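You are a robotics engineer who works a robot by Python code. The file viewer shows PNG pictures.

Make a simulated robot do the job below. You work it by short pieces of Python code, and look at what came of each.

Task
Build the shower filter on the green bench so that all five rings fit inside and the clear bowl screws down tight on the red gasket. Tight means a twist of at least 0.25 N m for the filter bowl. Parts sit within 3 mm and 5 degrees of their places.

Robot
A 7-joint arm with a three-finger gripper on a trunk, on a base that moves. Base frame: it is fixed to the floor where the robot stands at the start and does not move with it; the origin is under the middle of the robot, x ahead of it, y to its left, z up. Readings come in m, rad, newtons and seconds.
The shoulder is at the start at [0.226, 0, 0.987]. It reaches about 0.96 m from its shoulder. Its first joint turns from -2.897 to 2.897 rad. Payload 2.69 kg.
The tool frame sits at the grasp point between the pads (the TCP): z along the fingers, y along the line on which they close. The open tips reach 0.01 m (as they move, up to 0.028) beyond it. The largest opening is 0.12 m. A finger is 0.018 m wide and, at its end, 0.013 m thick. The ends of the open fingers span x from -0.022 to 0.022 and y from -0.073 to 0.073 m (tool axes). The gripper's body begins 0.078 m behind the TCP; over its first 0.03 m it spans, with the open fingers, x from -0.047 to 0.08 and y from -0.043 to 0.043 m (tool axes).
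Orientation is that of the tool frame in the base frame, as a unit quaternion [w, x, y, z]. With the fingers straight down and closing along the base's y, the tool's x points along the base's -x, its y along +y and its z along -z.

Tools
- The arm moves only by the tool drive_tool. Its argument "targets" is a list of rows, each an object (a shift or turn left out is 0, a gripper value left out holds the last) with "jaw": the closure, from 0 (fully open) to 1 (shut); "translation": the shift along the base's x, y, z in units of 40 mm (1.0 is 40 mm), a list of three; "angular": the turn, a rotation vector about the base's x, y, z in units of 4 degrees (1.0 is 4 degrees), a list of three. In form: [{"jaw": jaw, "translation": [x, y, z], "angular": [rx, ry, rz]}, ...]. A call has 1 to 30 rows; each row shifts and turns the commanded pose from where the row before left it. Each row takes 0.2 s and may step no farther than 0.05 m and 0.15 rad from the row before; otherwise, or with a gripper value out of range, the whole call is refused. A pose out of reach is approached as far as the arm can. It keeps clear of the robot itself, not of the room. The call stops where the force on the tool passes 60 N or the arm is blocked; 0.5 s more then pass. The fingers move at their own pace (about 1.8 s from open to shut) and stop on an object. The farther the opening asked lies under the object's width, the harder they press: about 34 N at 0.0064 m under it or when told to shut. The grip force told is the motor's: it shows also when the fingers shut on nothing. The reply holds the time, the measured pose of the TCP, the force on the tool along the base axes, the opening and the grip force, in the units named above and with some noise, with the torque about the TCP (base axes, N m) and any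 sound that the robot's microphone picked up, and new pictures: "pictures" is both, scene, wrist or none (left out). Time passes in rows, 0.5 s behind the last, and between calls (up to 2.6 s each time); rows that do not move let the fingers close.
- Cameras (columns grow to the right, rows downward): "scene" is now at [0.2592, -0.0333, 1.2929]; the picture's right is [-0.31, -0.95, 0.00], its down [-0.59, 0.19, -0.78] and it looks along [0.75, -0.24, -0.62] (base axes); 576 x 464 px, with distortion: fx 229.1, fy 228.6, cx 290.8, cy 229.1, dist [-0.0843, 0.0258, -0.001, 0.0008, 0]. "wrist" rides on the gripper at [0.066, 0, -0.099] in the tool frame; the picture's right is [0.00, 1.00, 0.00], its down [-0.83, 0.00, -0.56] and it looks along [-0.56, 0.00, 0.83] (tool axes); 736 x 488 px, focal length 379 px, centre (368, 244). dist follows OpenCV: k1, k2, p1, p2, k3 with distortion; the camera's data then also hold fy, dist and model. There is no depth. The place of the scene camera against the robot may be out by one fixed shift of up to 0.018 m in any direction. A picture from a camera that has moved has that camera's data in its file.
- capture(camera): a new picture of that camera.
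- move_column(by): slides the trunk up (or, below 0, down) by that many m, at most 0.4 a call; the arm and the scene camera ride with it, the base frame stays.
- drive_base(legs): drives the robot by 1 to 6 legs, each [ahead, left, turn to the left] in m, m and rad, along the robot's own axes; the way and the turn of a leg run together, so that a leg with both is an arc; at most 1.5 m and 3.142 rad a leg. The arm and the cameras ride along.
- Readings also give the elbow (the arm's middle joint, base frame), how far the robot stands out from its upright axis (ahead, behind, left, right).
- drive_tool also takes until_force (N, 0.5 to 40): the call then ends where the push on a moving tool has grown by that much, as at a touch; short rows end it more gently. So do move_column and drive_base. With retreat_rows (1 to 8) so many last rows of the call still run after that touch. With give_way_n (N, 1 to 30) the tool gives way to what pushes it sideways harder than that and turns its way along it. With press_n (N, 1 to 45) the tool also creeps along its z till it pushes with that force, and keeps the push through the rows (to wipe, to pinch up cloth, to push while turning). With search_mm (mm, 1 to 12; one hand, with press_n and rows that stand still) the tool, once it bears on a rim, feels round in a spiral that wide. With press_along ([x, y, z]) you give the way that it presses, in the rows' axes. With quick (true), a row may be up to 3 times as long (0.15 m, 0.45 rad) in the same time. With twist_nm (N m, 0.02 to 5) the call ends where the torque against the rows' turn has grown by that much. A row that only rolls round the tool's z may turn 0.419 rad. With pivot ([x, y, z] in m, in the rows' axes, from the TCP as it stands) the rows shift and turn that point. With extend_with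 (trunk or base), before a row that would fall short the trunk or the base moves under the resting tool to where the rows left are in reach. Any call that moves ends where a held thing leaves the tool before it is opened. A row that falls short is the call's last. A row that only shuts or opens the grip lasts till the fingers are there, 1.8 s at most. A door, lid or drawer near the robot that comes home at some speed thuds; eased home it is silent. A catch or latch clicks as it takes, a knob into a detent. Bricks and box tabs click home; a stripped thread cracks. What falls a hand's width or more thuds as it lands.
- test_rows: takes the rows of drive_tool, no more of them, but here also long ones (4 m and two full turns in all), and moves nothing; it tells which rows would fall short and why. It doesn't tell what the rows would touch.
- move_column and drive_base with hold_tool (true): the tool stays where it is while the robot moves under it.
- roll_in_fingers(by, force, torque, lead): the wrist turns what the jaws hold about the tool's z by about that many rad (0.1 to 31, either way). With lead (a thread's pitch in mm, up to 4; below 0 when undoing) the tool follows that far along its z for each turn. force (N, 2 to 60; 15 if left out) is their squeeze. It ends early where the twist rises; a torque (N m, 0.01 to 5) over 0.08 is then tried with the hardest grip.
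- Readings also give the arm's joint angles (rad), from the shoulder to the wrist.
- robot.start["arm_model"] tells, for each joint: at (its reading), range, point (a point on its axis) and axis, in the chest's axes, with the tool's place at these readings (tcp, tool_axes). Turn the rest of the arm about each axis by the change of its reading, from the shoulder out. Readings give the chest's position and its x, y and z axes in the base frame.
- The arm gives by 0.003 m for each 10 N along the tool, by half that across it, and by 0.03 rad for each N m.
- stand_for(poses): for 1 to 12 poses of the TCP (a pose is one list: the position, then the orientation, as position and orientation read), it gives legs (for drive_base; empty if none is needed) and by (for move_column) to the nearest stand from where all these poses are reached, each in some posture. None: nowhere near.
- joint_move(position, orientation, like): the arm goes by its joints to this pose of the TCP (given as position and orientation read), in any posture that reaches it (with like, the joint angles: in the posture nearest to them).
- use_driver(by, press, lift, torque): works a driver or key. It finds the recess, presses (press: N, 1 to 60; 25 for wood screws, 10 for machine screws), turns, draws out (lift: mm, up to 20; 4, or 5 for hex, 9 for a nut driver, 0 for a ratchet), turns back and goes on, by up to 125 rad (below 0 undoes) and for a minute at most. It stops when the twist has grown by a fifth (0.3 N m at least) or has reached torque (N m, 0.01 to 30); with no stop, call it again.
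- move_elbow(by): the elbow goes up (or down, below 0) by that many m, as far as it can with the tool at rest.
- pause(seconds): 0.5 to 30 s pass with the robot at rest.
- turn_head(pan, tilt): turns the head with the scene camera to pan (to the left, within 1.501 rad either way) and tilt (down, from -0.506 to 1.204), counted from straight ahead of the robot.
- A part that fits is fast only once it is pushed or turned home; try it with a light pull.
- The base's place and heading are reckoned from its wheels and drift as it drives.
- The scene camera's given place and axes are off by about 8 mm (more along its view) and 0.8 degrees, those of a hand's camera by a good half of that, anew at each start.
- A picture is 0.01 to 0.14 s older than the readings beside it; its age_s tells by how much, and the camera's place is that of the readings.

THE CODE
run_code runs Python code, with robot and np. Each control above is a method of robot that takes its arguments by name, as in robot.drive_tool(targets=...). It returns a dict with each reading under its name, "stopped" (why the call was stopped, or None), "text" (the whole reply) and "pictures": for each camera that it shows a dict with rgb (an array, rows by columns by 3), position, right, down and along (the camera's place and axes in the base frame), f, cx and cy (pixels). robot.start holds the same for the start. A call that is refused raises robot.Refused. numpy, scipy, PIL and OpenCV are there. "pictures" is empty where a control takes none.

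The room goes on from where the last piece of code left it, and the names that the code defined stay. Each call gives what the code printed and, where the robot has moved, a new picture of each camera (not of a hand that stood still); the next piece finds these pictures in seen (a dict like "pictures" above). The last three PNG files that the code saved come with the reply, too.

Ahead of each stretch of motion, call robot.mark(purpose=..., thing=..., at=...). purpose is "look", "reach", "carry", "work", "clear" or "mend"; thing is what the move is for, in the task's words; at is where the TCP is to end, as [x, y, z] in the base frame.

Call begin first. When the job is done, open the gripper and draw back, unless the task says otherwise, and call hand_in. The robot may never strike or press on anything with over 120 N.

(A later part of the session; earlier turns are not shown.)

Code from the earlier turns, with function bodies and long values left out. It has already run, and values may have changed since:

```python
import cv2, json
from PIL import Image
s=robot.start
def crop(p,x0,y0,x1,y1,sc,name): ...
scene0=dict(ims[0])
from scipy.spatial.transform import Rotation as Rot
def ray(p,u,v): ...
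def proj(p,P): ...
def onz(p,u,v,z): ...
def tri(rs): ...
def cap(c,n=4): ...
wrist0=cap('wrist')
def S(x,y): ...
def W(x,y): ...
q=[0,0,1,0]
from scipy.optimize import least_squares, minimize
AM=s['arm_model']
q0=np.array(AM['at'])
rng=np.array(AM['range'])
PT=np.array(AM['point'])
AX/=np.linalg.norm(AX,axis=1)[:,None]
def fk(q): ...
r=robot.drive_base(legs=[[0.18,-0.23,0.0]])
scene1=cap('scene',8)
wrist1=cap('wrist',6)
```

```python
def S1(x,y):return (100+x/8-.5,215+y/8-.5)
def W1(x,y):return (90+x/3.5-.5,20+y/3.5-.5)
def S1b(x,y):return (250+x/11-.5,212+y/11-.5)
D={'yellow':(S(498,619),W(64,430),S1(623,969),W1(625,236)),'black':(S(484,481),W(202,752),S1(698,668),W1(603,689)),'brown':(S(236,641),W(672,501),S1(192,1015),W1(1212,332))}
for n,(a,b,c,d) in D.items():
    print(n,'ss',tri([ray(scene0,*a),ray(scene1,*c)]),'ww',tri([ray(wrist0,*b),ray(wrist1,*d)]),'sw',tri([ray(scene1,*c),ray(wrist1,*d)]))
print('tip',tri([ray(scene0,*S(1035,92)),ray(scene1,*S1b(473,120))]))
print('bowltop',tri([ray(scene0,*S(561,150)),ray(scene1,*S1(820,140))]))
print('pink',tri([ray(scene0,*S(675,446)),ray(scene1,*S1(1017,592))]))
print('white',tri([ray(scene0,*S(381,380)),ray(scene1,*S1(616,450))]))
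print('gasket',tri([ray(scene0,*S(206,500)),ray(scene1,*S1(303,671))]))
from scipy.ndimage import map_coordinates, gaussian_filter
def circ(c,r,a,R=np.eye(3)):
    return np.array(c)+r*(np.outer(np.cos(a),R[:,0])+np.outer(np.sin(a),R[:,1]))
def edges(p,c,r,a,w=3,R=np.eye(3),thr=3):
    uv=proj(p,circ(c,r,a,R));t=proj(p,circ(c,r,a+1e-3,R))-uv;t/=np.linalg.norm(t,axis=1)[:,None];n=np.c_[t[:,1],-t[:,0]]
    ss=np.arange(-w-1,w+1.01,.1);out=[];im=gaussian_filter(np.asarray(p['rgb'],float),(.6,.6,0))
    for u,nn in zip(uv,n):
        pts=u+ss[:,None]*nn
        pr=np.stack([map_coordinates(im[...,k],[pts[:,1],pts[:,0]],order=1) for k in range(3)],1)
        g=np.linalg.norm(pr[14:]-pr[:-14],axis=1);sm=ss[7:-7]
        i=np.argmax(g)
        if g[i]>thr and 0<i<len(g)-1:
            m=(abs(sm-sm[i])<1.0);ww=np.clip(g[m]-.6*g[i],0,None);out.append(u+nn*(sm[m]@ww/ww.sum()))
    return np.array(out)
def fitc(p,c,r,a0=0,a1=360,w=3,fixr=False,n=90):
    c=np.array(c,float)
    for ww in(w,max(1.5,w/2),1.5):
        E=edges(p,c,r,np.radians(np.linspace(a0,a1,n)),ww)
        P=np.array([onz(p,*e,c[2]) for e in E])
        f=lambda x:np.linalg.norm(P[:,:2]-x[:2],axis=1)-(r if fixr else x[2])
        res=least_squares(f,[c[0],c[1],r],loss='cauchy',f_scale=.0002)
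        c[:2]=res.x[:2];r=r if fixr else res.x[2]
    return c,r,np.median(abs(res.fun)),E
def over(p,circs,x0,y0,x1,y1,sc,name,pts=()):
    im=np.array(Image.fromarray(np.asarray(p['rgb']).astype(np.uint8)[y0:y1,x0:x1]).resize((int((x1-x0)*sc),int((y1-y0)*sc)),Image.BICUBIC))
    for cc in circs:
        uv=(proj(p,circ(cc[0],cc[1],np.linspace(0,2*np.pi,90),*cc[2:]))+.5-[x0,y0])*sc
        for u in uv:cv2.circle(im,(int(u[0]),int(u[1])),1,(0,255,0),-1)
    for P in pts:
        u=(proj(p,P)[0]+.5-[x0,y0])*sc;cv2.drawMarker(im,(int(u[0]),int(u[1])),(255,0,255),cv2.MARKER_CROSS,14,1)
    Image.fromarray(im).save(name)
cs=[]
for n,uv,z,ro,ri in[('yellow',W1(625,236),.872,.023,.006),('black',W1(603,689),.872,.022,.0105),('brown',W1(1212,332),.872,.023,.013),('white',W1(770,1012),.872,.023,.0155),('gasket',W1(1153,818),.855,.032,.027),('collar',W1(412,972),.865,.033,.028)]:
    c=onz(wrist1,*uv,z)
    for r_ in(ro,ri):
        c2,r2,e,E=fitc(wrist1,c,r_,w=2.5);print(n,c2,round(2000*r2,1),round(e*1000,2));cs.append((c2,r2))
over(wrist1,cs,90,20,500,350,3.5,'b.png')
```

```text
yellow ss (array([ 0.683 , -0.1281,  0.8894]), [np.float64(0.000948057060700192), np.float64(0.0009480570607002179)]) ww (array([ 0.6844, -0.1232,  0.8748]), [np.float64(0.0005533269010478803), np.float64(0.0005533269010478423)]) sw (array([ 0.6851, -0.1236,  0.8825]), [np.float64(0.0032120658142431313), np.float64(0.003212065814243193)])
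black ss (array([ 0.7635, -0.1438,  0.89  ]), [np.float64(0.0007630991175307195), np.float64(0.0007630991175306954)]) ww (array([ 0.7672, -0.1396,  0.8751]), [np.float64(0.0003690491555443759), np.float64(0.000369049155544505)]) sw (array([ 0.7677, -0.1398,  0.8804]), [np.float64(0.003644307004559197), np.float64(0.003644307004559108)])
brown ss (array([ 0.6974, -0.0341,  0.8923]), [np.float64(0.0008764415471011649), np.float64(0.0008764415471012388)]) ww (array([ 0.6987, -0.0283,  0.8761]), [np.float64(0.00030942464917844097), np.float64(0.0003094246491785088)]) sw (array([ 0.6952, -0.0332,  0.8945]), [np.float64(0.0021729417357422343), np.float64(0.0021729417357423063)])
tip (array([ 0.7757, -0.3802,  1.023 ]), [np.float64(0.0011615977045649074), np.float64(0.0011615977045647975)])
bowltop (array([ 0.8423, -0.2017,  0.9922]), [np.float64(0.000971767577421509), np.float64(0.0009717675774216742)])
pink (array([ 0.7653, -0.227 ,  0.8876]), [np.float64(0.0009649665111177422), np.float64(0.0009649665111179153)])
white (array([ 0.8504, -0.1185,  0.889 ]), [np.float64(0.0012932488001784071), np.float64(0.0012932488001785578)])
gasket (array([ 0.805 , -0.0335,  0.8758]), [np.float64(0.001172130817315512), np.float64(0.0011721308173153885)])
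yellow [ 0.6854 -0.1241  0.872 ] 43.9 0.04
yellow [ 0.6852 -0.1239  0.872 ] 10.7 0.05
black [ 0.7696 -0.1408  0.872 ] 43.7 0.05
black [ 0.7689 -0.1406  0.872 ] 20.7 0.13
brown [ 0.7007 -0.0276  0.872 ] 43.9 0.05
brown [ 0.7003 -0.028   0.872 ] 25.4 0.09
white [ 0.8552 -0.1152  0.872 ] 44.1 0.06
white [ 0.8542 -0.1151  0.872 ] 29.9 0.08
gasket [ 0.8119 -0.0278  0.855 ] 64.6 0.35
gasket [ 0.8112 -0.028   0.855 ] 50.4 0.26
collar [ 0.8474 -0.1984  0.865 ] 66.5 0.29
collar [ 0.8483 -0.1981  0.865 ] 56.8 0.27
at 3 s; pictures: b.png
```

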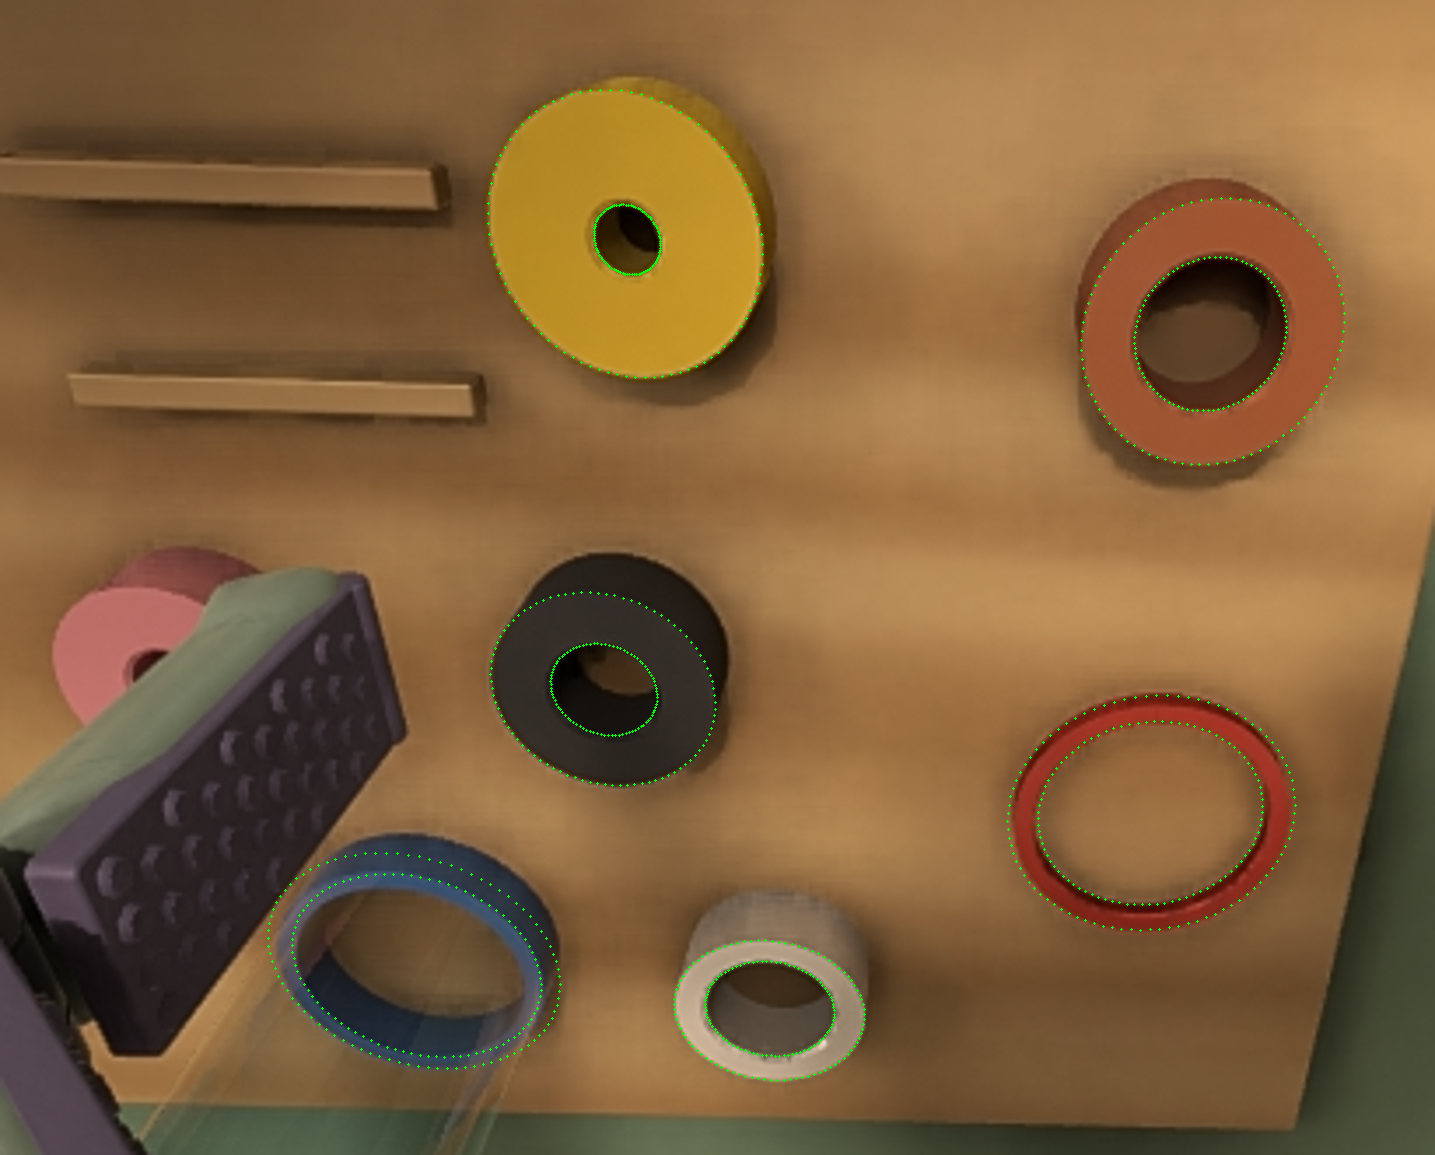

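```python
crop(wrist0,80,165,230,335,7,'a.png')
crop(wrist1,515,135,700,370,5,'b.png')
```

```text
at 3 s; pictures: a.png, b.png
```

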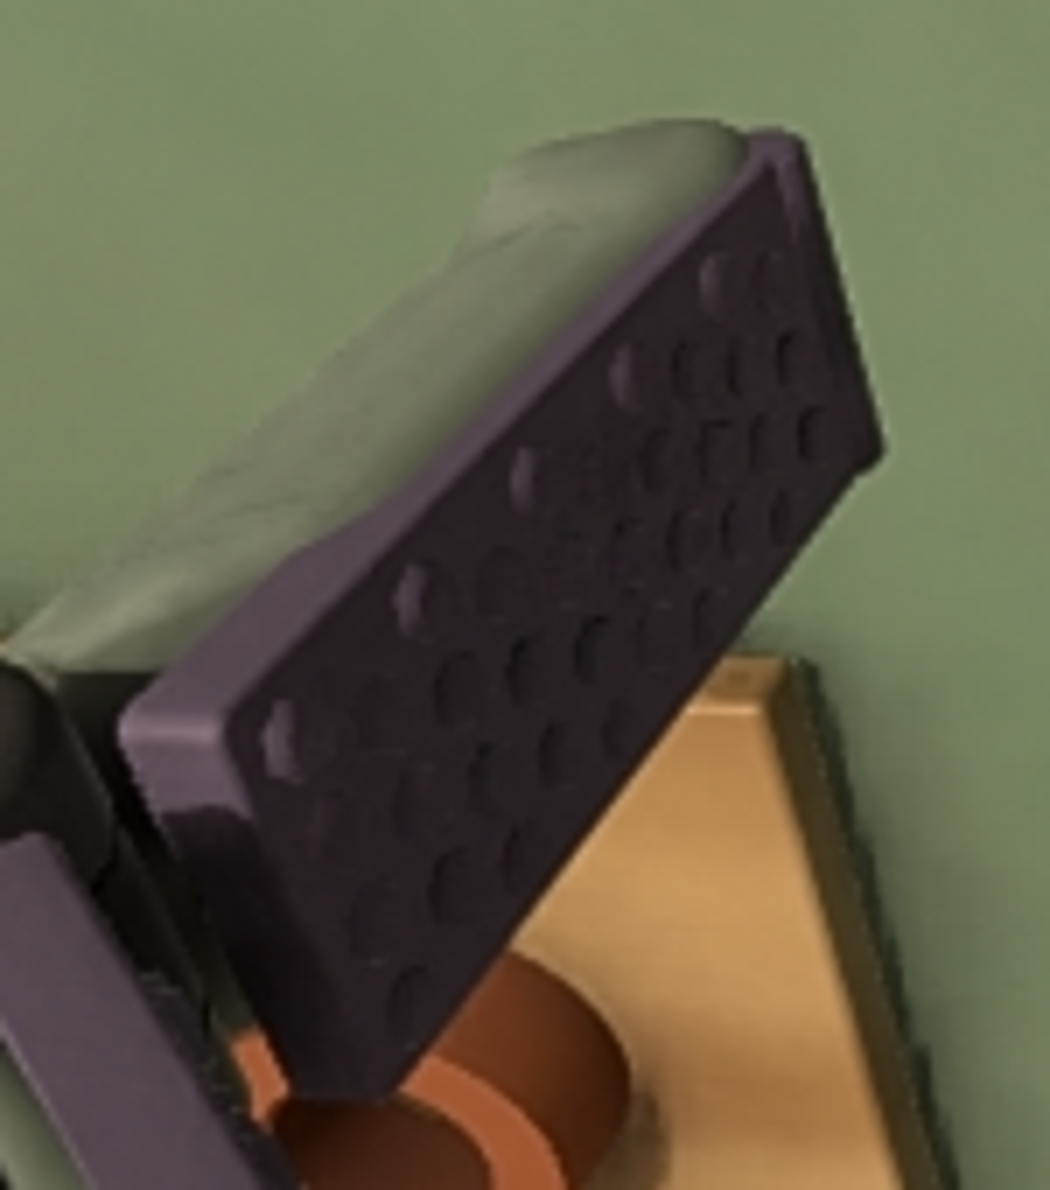

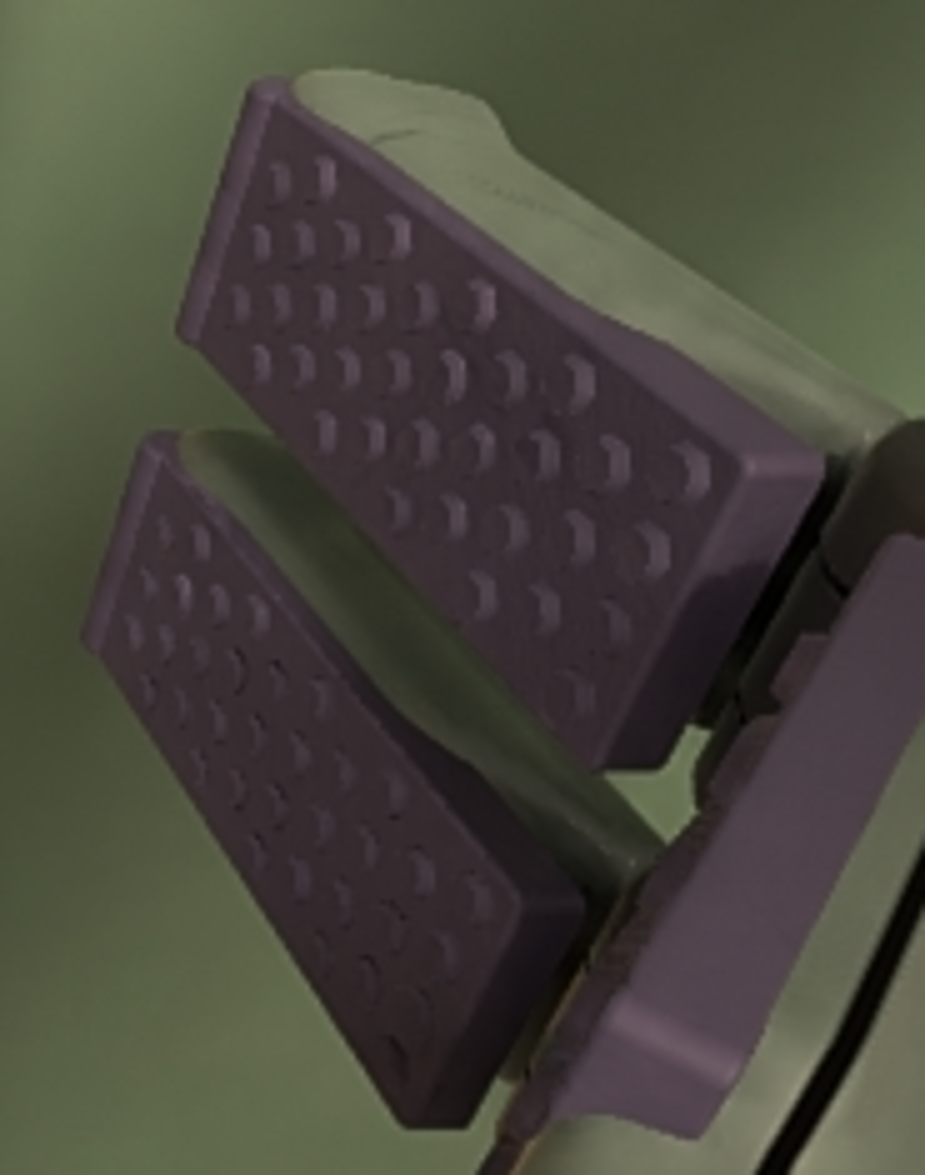

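```python
ang=np.arctan2(.066,.099)
camT={'position':np.array([.066,0,-.099]),'right':np.array([0,1.,0]),'down':np.array([-np.cos(ang),0,-np.sin(ang)]),'along':np.array([-np.sin(ang),0,np.cos(ang)]),'f':379.2,'cx':368.,'cy':244.}
L=lambda x,y:(80+x/7-.5,165+y/7-.5)
Rr=lambda x,y:(515+x/5-.5,135+y/5-.5)
obs=np.array([L(802,130),L(890,458),Rr(252,76),Rr(173,338),Rr(143,430),Rr(79,643)])
def model(x,g=.06):
    w=x[3]
    return proj(camT,np.array([[w,-g,.01],[-w,-g,.01],[.013+w,g,.01],[.013-w,g,.01],[-.013+w,g,.01],[-.013-w,g,.01]])+x[:3])
res=least_squares(lambda x:(model(x)-obs).ravel(),[0,0,0,.009]);print(res.x,res.fun)
def ony(p,u,v,y):
    o,d=ray(p,u,v);return o+d*(y-o[1])/d[1]
for uv in[L(802,130),L(890,458),L(228,725),L(388,1100)]:print(ony(camT,*uv,-.06+res.x[1]))
for uv in[Rr(252,76),Rr(173,338),Rr(143,430),Rr(79,643),Rr(745,462),Rr(596,775),Rr(522,900),Rr(405,1130)]:print(ony(camT,*uv,.06+res.x[1]))
```

```text
[0.0027 0.0019 0.0071 0.0092] [-0.1628  2.7303  0.3135  2.8653 -0.4715 -1.7583 -0.212  -1.5577  0.1628
 -0.9179  0.4845 -1.2823]
[ 0.0126 -0.0581  0.0178]
[-0.0056 -0.0581  0.0175]
[ 0.0137 -0.0581 -0.0304]
[-0.0026 -0.0581 -0.031 ]
[0.0246 0.0619 0.0166]
[0.0061 0.0619 0.0167]
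[-0.0014  0.0619  0.0171]
[-0.0202  0.0619  0.0172]
[ 0.0249  0.0619 -0.031 ]
[ 0.0082  0.0619 -0.0314]
[-0.0003  0.0619 -0.0308]
[-0.0176  0.0619 -0.0308]
at 3 s; pictures: none, as the robot has not moved
```

```python
R0=np.diag([-1.,1,-1]);dcam=np.array([-.0027,-.0019,-.007])
LOG=[];last=r
def quatR(q):return Rot.from_quat([q[1],q[2],q[3],q[0]]).as_matrix()
cmd=np.array([.7055,-.0672,1.0007]);cmdR=Rot.from_rotvec([0,0,-.003]).as_matrix()@R0
def brief(r):
    print('t',r['time'],'pos',r['position'],'cmd',cmd,'rot',Rot.from_matrix(quatR(r['orientation'])@R0.T).as_rotvec(),'F',r['force'],'T',r['torque'],'w',r['gripper_width'],'ff',r['finger_force'],'stop',r['stopped'],'\n  q',r['joint angles'],r['trunk travel left (down, up)'])
def path(wps,vmax=.04,blend=.03,nmin=2):
    P=[np.array(cmd)]+[np.array(w,float) for w in wps];pts=[P[0]]
    for i in range(1,len(P)-1):
        a,b=P[i-1]-P[i],P[i+1]-P[i];la,lb=np.linalg.norm(a),np.linalg.norm(b)
        A=P[i]+a/la*min(blend,la*.5);B=P[i]+b/lb*min(blend,lb*.5)
        pts+=[(1-t)**2*A+2*t*(1-t)*P[i]+t*t*B for t in np.linspace(0,1,12)]
    pts.append(P[-1]);pts=np.array(pts);sl=np.r_[0,np.cumsum(np.linalg.norm(np.diff(pts,axis=0),axis=1))]
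    n=max(nmin,int(np.ceil(sl[-1]/vmax))+ (2 if sl[-1]>vmax else 1))
    v=np.minimum(1,np.minimum(np.arange(1,n+1),np.arange(n,0,-1))/3);u=np.r_[0,np.cumsum(v)]/v.sum()
    return np.stack([np.interp(u*sl[-1],sl,pts[:,k]) for k in range(3)],1),u
def mkrows(wps,jaw=None,rot=None,vmax=.04,blend=.03,nmin=2,hold=0,jaw_from=0):
    P,u=path(wps,vmax,blend,nmin);rows=[]
    for i in range(len(P)-1):
        row={'translation':list((P[i+1]-P[i])/.04)}
        if rot is not None:row['angular']=list(np.degrees(np.array(rot))*(u[i+1]-u[i])/4)
        if jaw is not None and i>=jaw_from:row['jaw']=float(jaw)
        rows.append(row)
    return rows+[{'translation':[0,0,0]}]*hold
def run(rows,**kw):
    global cmd,cmdR,last
    r=robot.drive_tool(targets=rows,**kw);last=r
    for row in rows:
        cmd=cmd+np.array(row.get('translation',[0,0,0]))*.04
        cmdR=Rot.from_rotvec(np.radians(np.array(row.get('angular',[0,0,0]))*4.)).as_matrix()@cmdR
    if r['stopped'] or 'press_n' in kw or 'give_way_n' in kw:cmd=np.array(r['position'])
    LOG.append((cmd.copy(),{k:v for k,v in r.items() if k!='pictures'}));brief(r);return r
def go(wps,jaw=None,rot=None,vmax=.04,blend=.03,nmin=2,hold=0,jaw_from=0,**kw):
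    return run(mkrows(wps,jaw,rot,vmax,blend,nmin,hold,jaw_from),**kw)
robot.mark(purpose='reach',thing='red gasket',at=[.811,-.030,.92])
r=go([[.811,-.030,.96],[.811,-.030,.92]],jaw=.33)
print(robot.capture(camera='wrist')['text'])
```

```text
t 4.1 pos [0.8112, -0.0296, 0.9187] cmd [ 0.811 -0.03   0.92 ] rot [-0.002  0.002 -0.004] F [0.1, -0.1, -0.4] T [0.0, 0.03, -0.02] w 0.0798 ff 0.1 stop None 
  q [-1.421, 1.775, 1.286, 1.862, 1.286, 1.778, 2.641] [-0.564, 0.049]
taken
at 4 s; pictures: scene, wrist
```

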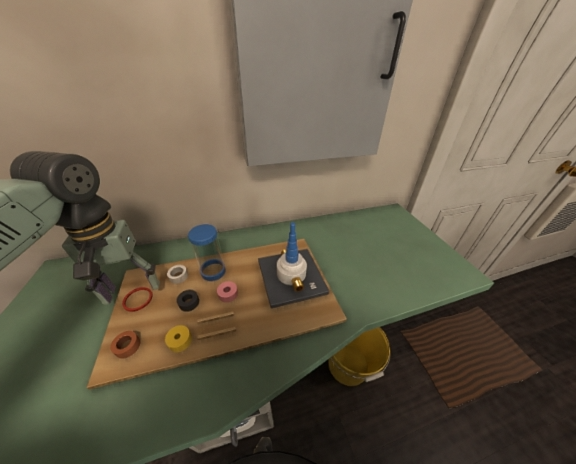

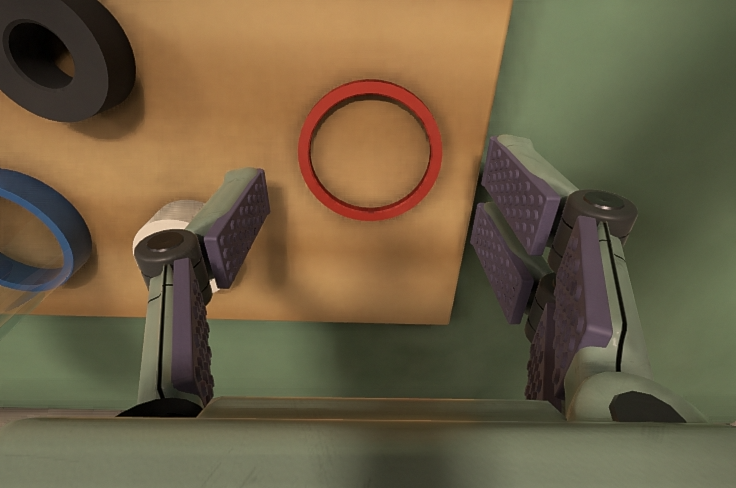

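```python
Rch=Rot.from_rotvec([0,0,-.004]).as_matrix()
def est(r,p,verbose=True):
    t,R,_=fk(np.array(r['joint angles']));Rf=Rch@R;tf=Rch@t+np.array(r['chest position'])
    Rr_=quatR(r['orientation']);tr=np.array(r['position'])
    Rc=np.c_[p['right'],p['down'],p['along']]@np.c_[camT['right'],camT['down'],camT['along']].T
    tc=p['position']-Rc@camT['position']
    rv=lambda R:Rot.from_matrix(R@R0.T).as_rotvec()
    if verbose:print(' fk',tf,rv(Rf),'chest',r['chest position'],'\n rd',tr,rv(Rr_),'\n cam',tc,rv(Rc))
    R=Rot.from_matrix([Rf,Rr_,Rc]).mean(weights=[2,1,1]).as_matrix()
    return (tr+tc+tf)/3,R
def mkcam(rgb,t,R):
    return {'rgb':rgb,'position':t+R@(camT['position']+dcam),'right':R@camT['right'],'down':R@camT['down'],'along':R@camT['along'],'f':379.2,'cx':368.,'cy':244.,'t':t,'R':R}
def wcap(n=5):
    p=cap('wrist',n);c=mkcam(p['rgb'],*est(last,p));c['raw']={k:v for k,v in p.items() if k!='rgb'};c['r']={k:v for k,v in last.items() if k!='pictures'};c['cmd']=cmd.copy();return c
r1={'position':[0.7058,-0.0669,1.0007],'orientation':[0,.002,1,0],'joint angles':[-1.616,1.861,1.009,2.08,1.019,1.881,2.505],'chest position':[0.3014,-0.2302,0.9871]}
w1=mkcam(wrist1['rgb'],*est(r1,wrist1));w2=wcap()
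crop(w2,220,60,580,330,4,'a.png')
for z in(.872,.876,.88,.884,.888):
    a=fitc(w1,onz(w1,*W1(603,689),z),.0218);b=fitc(w2,onz(w2,42,53,z),.0218,a0=-20,a1=150,w=5)
    print(z,a[:3],b[:3])
print(tri([ray(w1,460.2,342.5),ray(w2,449.5,324)]))
```

```text
fk [ 0.7055 -0.0678  1.0005] [-0.0009 -0.0004 -0.0046] chest [0.3014, -0.2302, 0.9871] 
 rd [ 0.7058 -0.0669  1.0007] [ 0.     0.    -0.004] 
 cam [ 0.7052 -0.0675  1.0009] [-0.001  -0.0011  0.0012]
 fk [ 0.8116 -0.0294  0.9184] [-0.0014  0.0013 -0.0038] chest [0.3016, -0.2303, 0.9876] 
 rd [ 0.8112 -0.0296  0.9187] [-0.002  0.002 -0.004] 
 cam [ 0.8118 -0.0292  0.9184] [-0.0016 -0.0001  0.0016]
0.872 (array([ 0.7761, -0.145 ,  0.872 ]), np.float64(0.022498636392676078), np.float64(6.057228473902582e-05)) (array([ 0.7678, -0.151 ,  0.872 ]), np.float64(0.02341002291054297), np.float64(2.67189507218539e-05))
0.876 (array([ 0.7738, -0.1437,  0.876 ]), np.float64(0.022115249856673673), np.float64(5.9599069541794655e-05)) (array([ 0.7673, -0.1479,  0.876 ]), np.float64(0.02279585381135208), np.float64(2.6202280202333034e-05))
0.88 (array([ 0.7715, -0.1424,  0.88  ]), np.float64(0.021731907531584476), np.float64(5.8710848214228034e-05)) (array([ 0.7668, -0.1447,  0.88  ]), np.float64(0.022182218063641648), np.float64(2.553981002816584e-05))
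0.884 (array([ 0.7692, -0.1411,  0.884 ]), np.float64(0.02134855898285443), np.float64(5.7865652042733e-05)) (array([ 0.7663, -0.1416,  0.884 ]), np.float64(0.021567745366543795), np.float64(2.5419507980586897e-05))
0.888 (array([ 0.767 , -0.1398,  0.888 ]), np.float64(0.020965112438136084), np.float64(5.659495581543557e-05)) (array([ 0.7658, -0.1384,  0.888 ]), np.float64(0.020955517624253805), np.float64(2.380584358215032e-05))
(array([0.9003, 0.0123, 0.8761]), [np.float64(0.0009108764189044544), np.float64(0.000910876418904474)])
at 4 s; pictures: a.png
```

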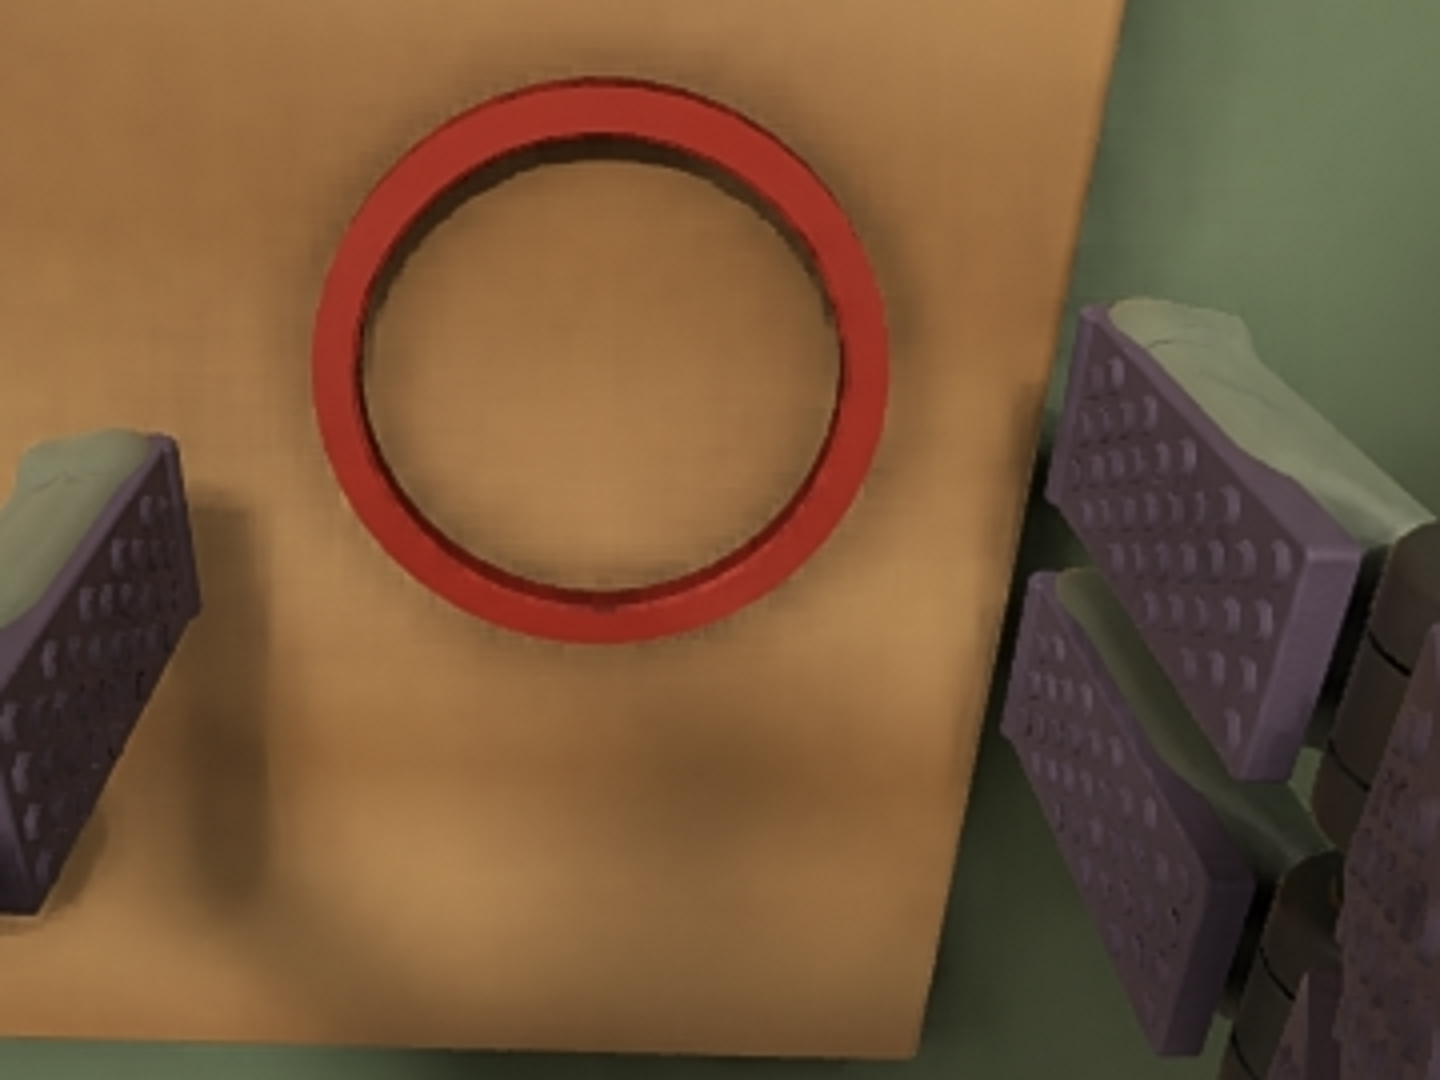

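```python
CT=np.c_[camT['right'],camT['down'],camT['along']]
crot=np.zeros(3)
def est(r,p,verbose=True):
    t,R,_=fk(np.array(r['joint angles']));Rf=Rch@R;ch=np.array([.3015,-.2302,r['chest position'][2]]);tf=Rch@t+ch
    Rr_=quatR(r['orientation']);tr=np.array(r['position'])
    Rc=np.c_[p['right'],p['down'],p['along']]@CT.T
    tc=p['position']-Rc@camT['position'];Rc=Rc@Rot.from_rotvec([0,0,.0054]).as_matrix()
    rv=lambda R:Rot.from_matrix(R@R0.T).as_rotvec()
    if verbose:print(' fk',tf,rv(Rf),'chest',r['chest position'],'\n rd',tr,rv(Rr_),'\n cam',tc,rv(Rc))
    R=Rot.from_matrix([Rf,Rr_,Rc]).mean(weights=[1.5,.5,2]).as_matrix()
    return (tr+2*tc+tf)/4,R
def mkcam(rgb,t,R,cr=None,dc=None):
    cr=crot if cr is None else cr;dc=dcam if dc is None else dc
    C=R@CT@Rot.from_rotvec(cr).as_matrix()
    return {'rgb':rgb,'position':t+R@(camT['position']+dc),'right':C[:,0],'down':C[:,1],'along':C[:,2],'f':379.2,'cx':368.,'cy':244.,'t':t,'R':R}
def upd(w):w.update(mkcam(w['rgb'],w['t'],w['R']));return w
w1.update(mkcam(wrist1['rgb'],*est(r1,wrist1)));w2.update(mkcam(w2['rgb'],*est(w2['r'],w2['raw'])))
def cres(p,E,c,r):
    d=np.outer((E[:,0]-368)/379.2,p['right'])+np.outer((E[:,1]-244)/379.2,p['down'])+p['along']
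    k=(c[2]-p['position'][2])/d[:,2];P=p['position']+d*k[:,None]
    return (np.linalg.norm(P[:,:2]-c[:2],axis=1)-r)*379.2/k
V={'w1':w1,'w2':w2};OBS=[]
PAR={'zt':.886,'Ro':.021,'zg':.868,'Rg':.030}
for n,uv in[('yellow',W1(625,236)),('black',W1(603,689)),('brown',W1(1212,332)),('white',W1(770,1012))]:
    c,r_,e,E=fitc(w1,onz(w1,*uv,.886),.0212);PAR[n+'x'],PAR[n+'y']=c[:2];OBS.append(('w1',E,n+'x',n+'y','zt','Ro'))
c,r_,e,E=fitc(w2,[.766,-.14,.886],.0212,a0=-20,a1=150,w=4);OBS.append(('w2',E,'blackx','blacky','zt','Ro'))
c,r_,e,E=fitc(w2,onz(w2,370,156,.868),.030,a0=-110,a1=110,w=5);print(c,r_,e);PAR['gx'],PAR['gy']=c[:2];OBS.append(('w2',E,'gx','gy','zg','Rg'))
c,r_,e,E=fitc(w1,onz(w1,419,256,.868),.030,a0=-80,a1=100,w=3);print(c,r_,e);OBS.append(('w1',E,'gx','gy','zg','Rg'))
FP=np.array([[.009,-.06,.01],[-.009,-.06,.01],[.022,.06,.01],[.004,.06,.01],[-.004,.06,.01],[-.022,.06,.01]])
def bundle(apply=True,prior={}):
    global crot,dcam
    ks=list(PAR);vs=list(V)
    def f(x):
        P=dict(zip(ks,x[6:]));dv=x[6+len(ks):].reshape(-1,6);out=[]
        cams={v:mkcam(None,V[v]['t']+d[:3],Rot.from_rotvec(d[3:]).as_matrix()@V[v]['R'],x[:3],x[3:6]) for v,d in zip(vs,dv)}
        for v,E,a,b,c,r in OBS:
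            e=cres(cams[v],E,np.array([P[a],P[b],P[c]]),P[r]);e=e/np.sqrt(1+(e/.5)**2);out.append(e/.08/np.sqrt(len(E)/3))
        out.append((proj(mkcam(None,np.zeros(3),np.eye(3),x[:3],x[3:6]),FP)-obs).ravel()/1.5)
        out+=[(dv[:,:3]/.0003).ravel(),(dv[:,3:]/.0008).ravel(),x[:3]/.008,x[3:6]/.005]
        out+=[[(P[k]-m)/sd] for k,(m,sd) in prior.items()]
        return np.concatenate(out)
    res=least_squares(f,np.r_[crot,dcam,[PAR[k] for k in ks],np.zeros(6*len(vs))],x_scale=1e-3)
    sd=np.sqrt(np.diag(np.linalg.pinv(res.jac.T@res.jac)))
    print('cost',res.cost,'crot',res.x[:3],sd[:3],'dcam',res.x[3:6],sd[3:6])
    print({k:(round(float(v),4),round(float(e*1000),1)) for k,v,e in zip(ks,res.x[6:],sd[6:])})
    if apply:
        crot=res.x[:3].copy();dcam=res.x[3:6].copy();PAR.update(zip(ks,res.x[6:]))
        for v in V.values():upd(v)
bundle()
print(tri([ray(w1,*W1(1297,1130)),ray(w2,220+916/4-.5,60+1059/4-.5)]))
ct=mkcam(None,np.zeros(3),np.eye(3))
A=lambda x,y:(220+x/4-.5,60+y/4-.5)
for uv in[A(176,436),A(203,610)]:print(ony(ct,*uv,-.04))
for uv in[A(1083,308),A(1044,497),A(1030,573),A(1000,730)]:print(ony(ct,*uv,.04))
g=np.array([PAR['gx'],PAR['gy'],PAR['zg']])
over(w2,[(g,PAR['Rg']),(g,.0255),(g-[0,0,.004],.0255)],280,60,460,240,7,'a.png')
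```

```text
fk [ 0.7056 -0.0678  1.0005] [-0.0009 -0.0004 -0.0046] chest [0.3014, -0.2302, 0.9871] 
 rd [ 0.7058 -0.0669  1.0007] [ 0.     0.    -0.004] 
 cam [ 0.7052 -0.0675  1.0009] [-0.001  -0.0011 -0.0042]
 fk [ 0.8115 -0.0293  0.9184] [-0.0014  0.0013 -0.0038] chest [0.3016, -0.2303, 0.9876] 
 rd [ 0.8112 -0.0296  0.9187] [-0.002  0.002 -0.004] 
 cam [ 0.8118 -0.0292  0.9184] [-0.0016 -0.0001 -0.0038]
[ 0.8082 -0.0305  0.868 ] 0.030925280540439755 3.6251447664640765e-05
[ 0.8119 -0.0308  0.868 ] 0.030451515579190732 5.090325889065342e-05
cost 31.78120180814401 crot [ 0.002   0.0035 -0.0131] [0.0016 0.0021 0.0025] dcam [-0.0033 -0.0022 -0.0073] [0.0003 0.0004 0.0005]
{'zt': (0.8888, 0.8), 'Ro': (0.021, 0.1), 'zg': (0.8753, 1.1), 'Rg': (0.0295, 0.2), 'yellowx': (0.6867, 0.4), 'yellowy': (-0.1239, 0.5), 'blackx': (0.7674, 0.5), 'blacky': (-0.1392, 0.4), 'brownx': (0.7005, 0.4), 'browny': (-0.0314, 0.4), 'whitex': (0.8489, 0.7), 'whitey': (-0.114, 0.4), 'gx': (0.8058, 0.6), 'gy': (-0.0311, 0.3)}
(array([0.9038, 0.0145, 0.8719]), [np.float64(0.0001418713337909961), np.float64(0.00014187133379103156)])
[ 0.009  -0.04    0.0233]
[-0.0092 -0.04    0.0237]
[0.0218 0.04   0.0236]
[0.0037 0.04   0.0243]
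[-0.0041  0.04    0.0242]
[-0.0222  0.04    0.0241]
at 4 s; pictures: a.png
```

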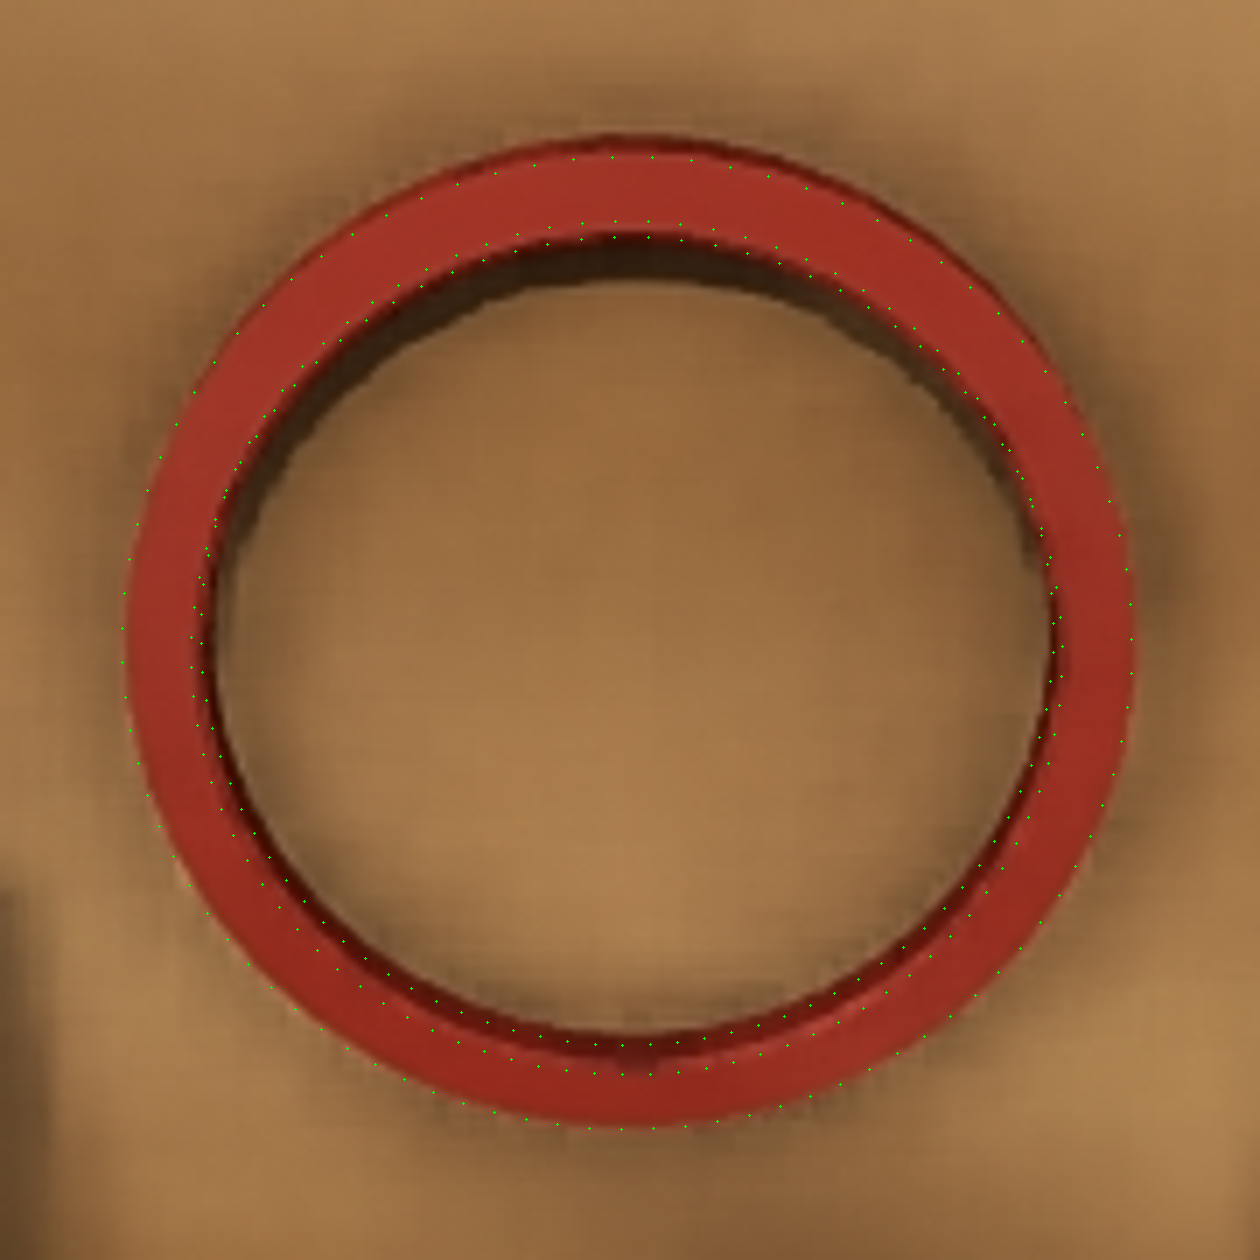

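```python
cmd=w2['t'].copy()
robot.mark(purpose='reach',thing='red gasket',at=[.806,-.031,.898])
rows=mkrows([[.8058,-.0311,.908],[.8058,-.0311,.900]],jaw=.43,vmax=.005,blend=.005)+[{'translation':[0,0,-.0008/.04]}]*8
r=run(rows,until_force=2.5)
w3=wcap()
```

```text
t 7.2 pos [0.8049, -0.0315, 0.8988] cmd [ 0.8049 -0.0315  0.8988] rot [ 0.     0.    -0.004] F [0.4, 0.0, -0.7] T [0.03, -0.02, -0.04] w 0.0678 ff 0.1 stop stopped in row 13: the force on the tool changed by as much as was asked; the commanded pose now lies on the row's line, as far along as the tool got 
  q [-1.44, 1.747, 1.311, 1.911, 1.314, 1.752, 2.623] [-0.564, 0.049]
 fk [ 0.8053 -0.0316  0.8978] [-0.0001  0.0005 -0.003 ] chest [0.3015, -0.2303, 0.9876] 
 rd [ 0.8049 -0.0315  0.8988] [ 0.     0.    -0.004] 
 cam [ 0.8057 -0.0311  0.8984] [-0.0004 -0.0003 -0.0044]
at 7 s; pictures: scene, wrist
```

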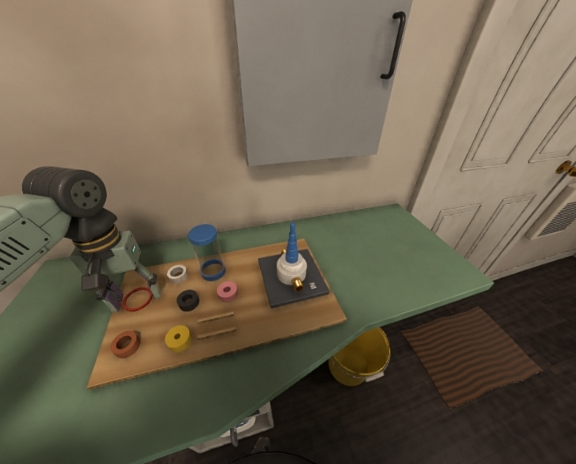

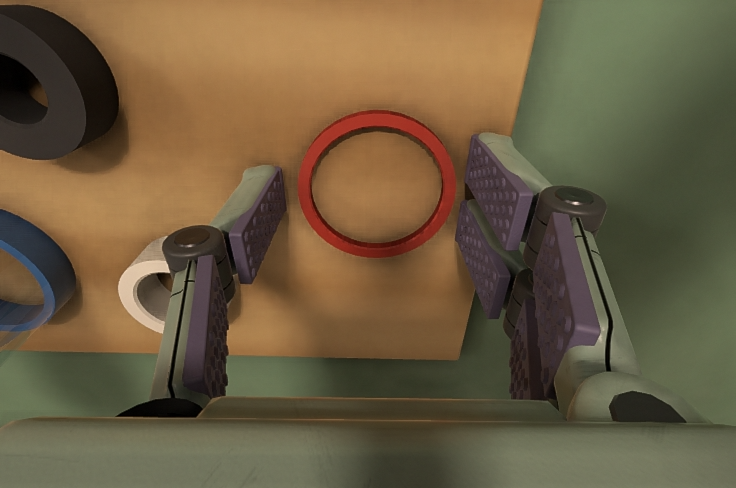

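```python
print(len(rows),np.cumsum([x['translation'][2]*.04 for x in rows])+w2['t'][2])
V['w3']=w3
c,r_,e,E=fitc(w3,g,PAR['Rg'],a0=-110,a1=110,w=3);print(c,r_,e);OBS.append(('w3',E,'gx','gy','zg','Rg'))
c,r_,e,E=fitc(w3,[PAR['blackx'],PAR['blacky'],PAR['zt']],.021,a0=20,a1=130,w=3,fixr=True);print(c,r_,e);OBS.append(('w3',E,'blackx','blacky','zt','Ro'))
c,r_,e,E=fitc(w3,[PAR['whitex'],PAR['whitey'],PAR['zt']],.021,a0=-110,a1=-20,w=3,fixr=True);print(c,r_,e);OBS.append(('w3',E,'whitex','whitey','zt','Ro'))
bundle()
crop(w3,220,90,560,330,4,'a.png')
```

```text
14 [0.917  0.9142 0.9098 0.905  0.9017 0.9    0.8992 0.8984 0.8976 0.8968
 0.896  0.8952 0.8944 0.8936]
[ 0.8057 -0.0302  0.8753] 0.029529695029543477 3.114169925373146e-05
[ 0.7674 -0.1382  0.8888] 0.021 1.9836673070525168e-05
[ 0.8487 -0.113   0.8888] 0.021 3.0720316682249574e-05
cost 44.43801142494664 crot [ 0.0017  0.0049 -0.0141] [0.0013 0.0018 0.0024] dcam [-0.0032 -0.0024 -0.0073] [0.0003 0.0004 0.0004]
{'zt': (0.8885, 0.7), 'Ro': (0.021, 0.1), 'zg': (0.8751, 0.9), 'Rg': (0.0296, 0.2), 'yellowx': (0.6869, 0.4), 'yellowy': (-0.1239, 0.4), 'blackx': (0.7677, 0.5), 'blacky': (-0.139, 0.4), 'brownx': (0.7005, 0.3), 'browny': (-0.0312, 0.4), 'whitex': (0.8493, 0.6), 'whitey': (-0.1137, 0.4), 'gx': (0.8059, 0.5), 'gy': (-0.0307, 0.3)}
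at 7 s; pictures: a.png
```

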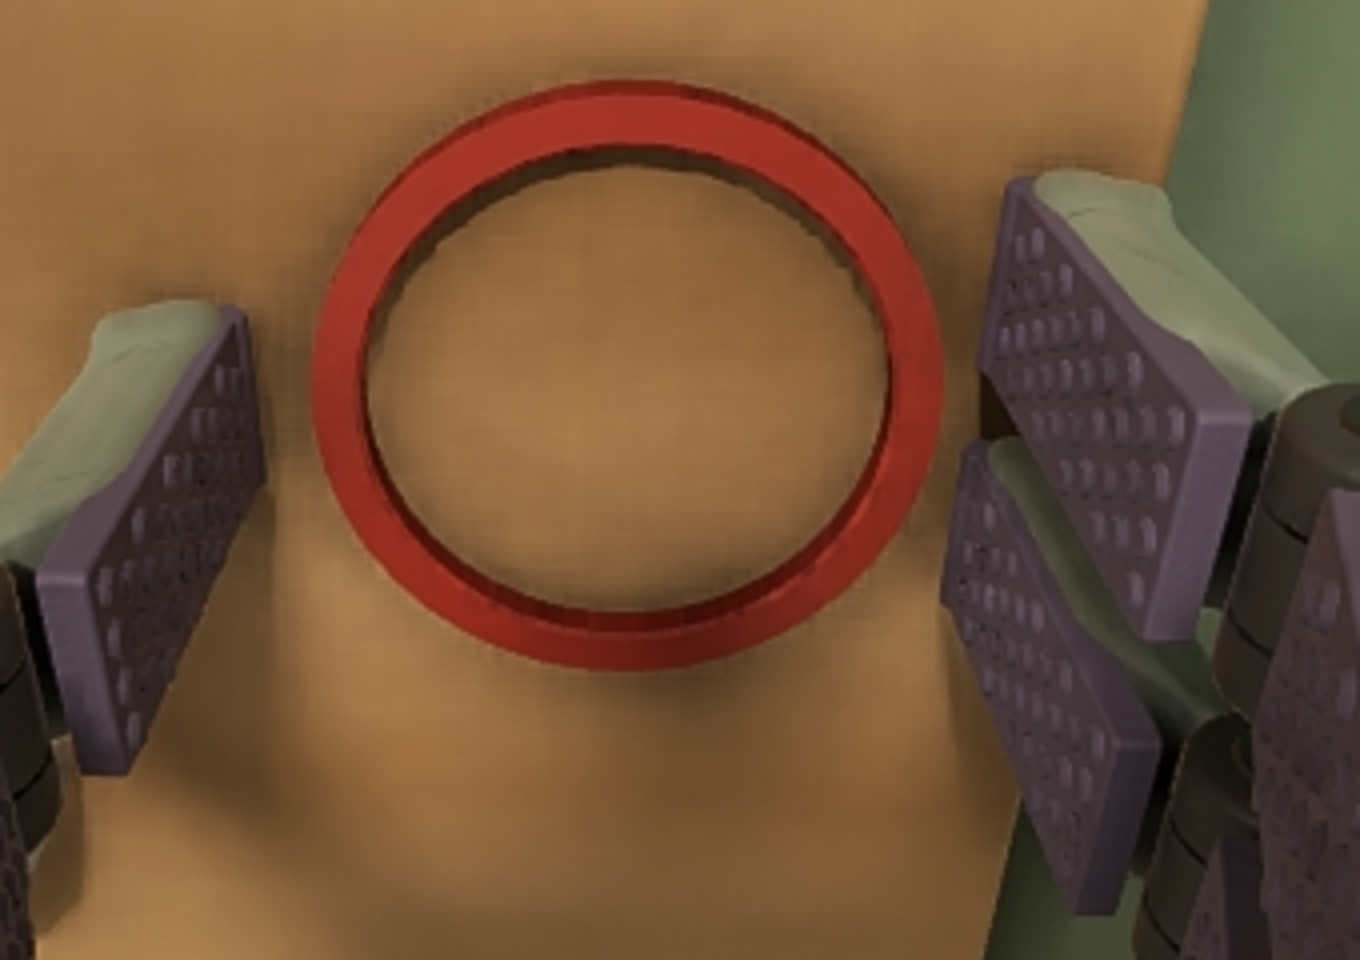

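```python
cmd=w3['t'].copy()
J=lambda w:(0.1194-w)/0.12
r=run([{'jaw':J(.0555)}]*2)
w4=wcap()
c,r_,e,E=fitc(w4,g,PAR['Rg'],a0=-70,a1=70,w=3);print(c,r_,e)
crop(w4,220,90,560,330,4,'a.png')
```

```text
t 8.3 pos [0.8053, -0.0329, 0.8986] cmd [ 0.8054 -0.0313  0.8983] rot [ 0.     0.    -0.006] F [-0.3, 0.0, 2.5] T [-0.01, 0.0, -0.03] w 0.0582 ff 9.7 stop None 
  q [-1.44, 1.749, 1.309, 1.911, 1.312, 1.754, 2.623] [-0.564, 0.049]
 fk [ 0.8049 -0.0318  0.899 ] [ 0.0009  0.001  -0.0037] chest [0.3014, -0.2304, 0.9876] 
 rd [ 0.8053 -0.0329  0.8986] [ 0.     0.    -0.006] 
 cam [ 0.8051 -0.0314  0.8988] [ 0.0002 -0.0021 -0.0061]
[ 0.8053 -0.0319  0.8753] 0.029473105063068855 4.474862999693033e-05
at 8 s; pictures: scene, wrist, a.png
```

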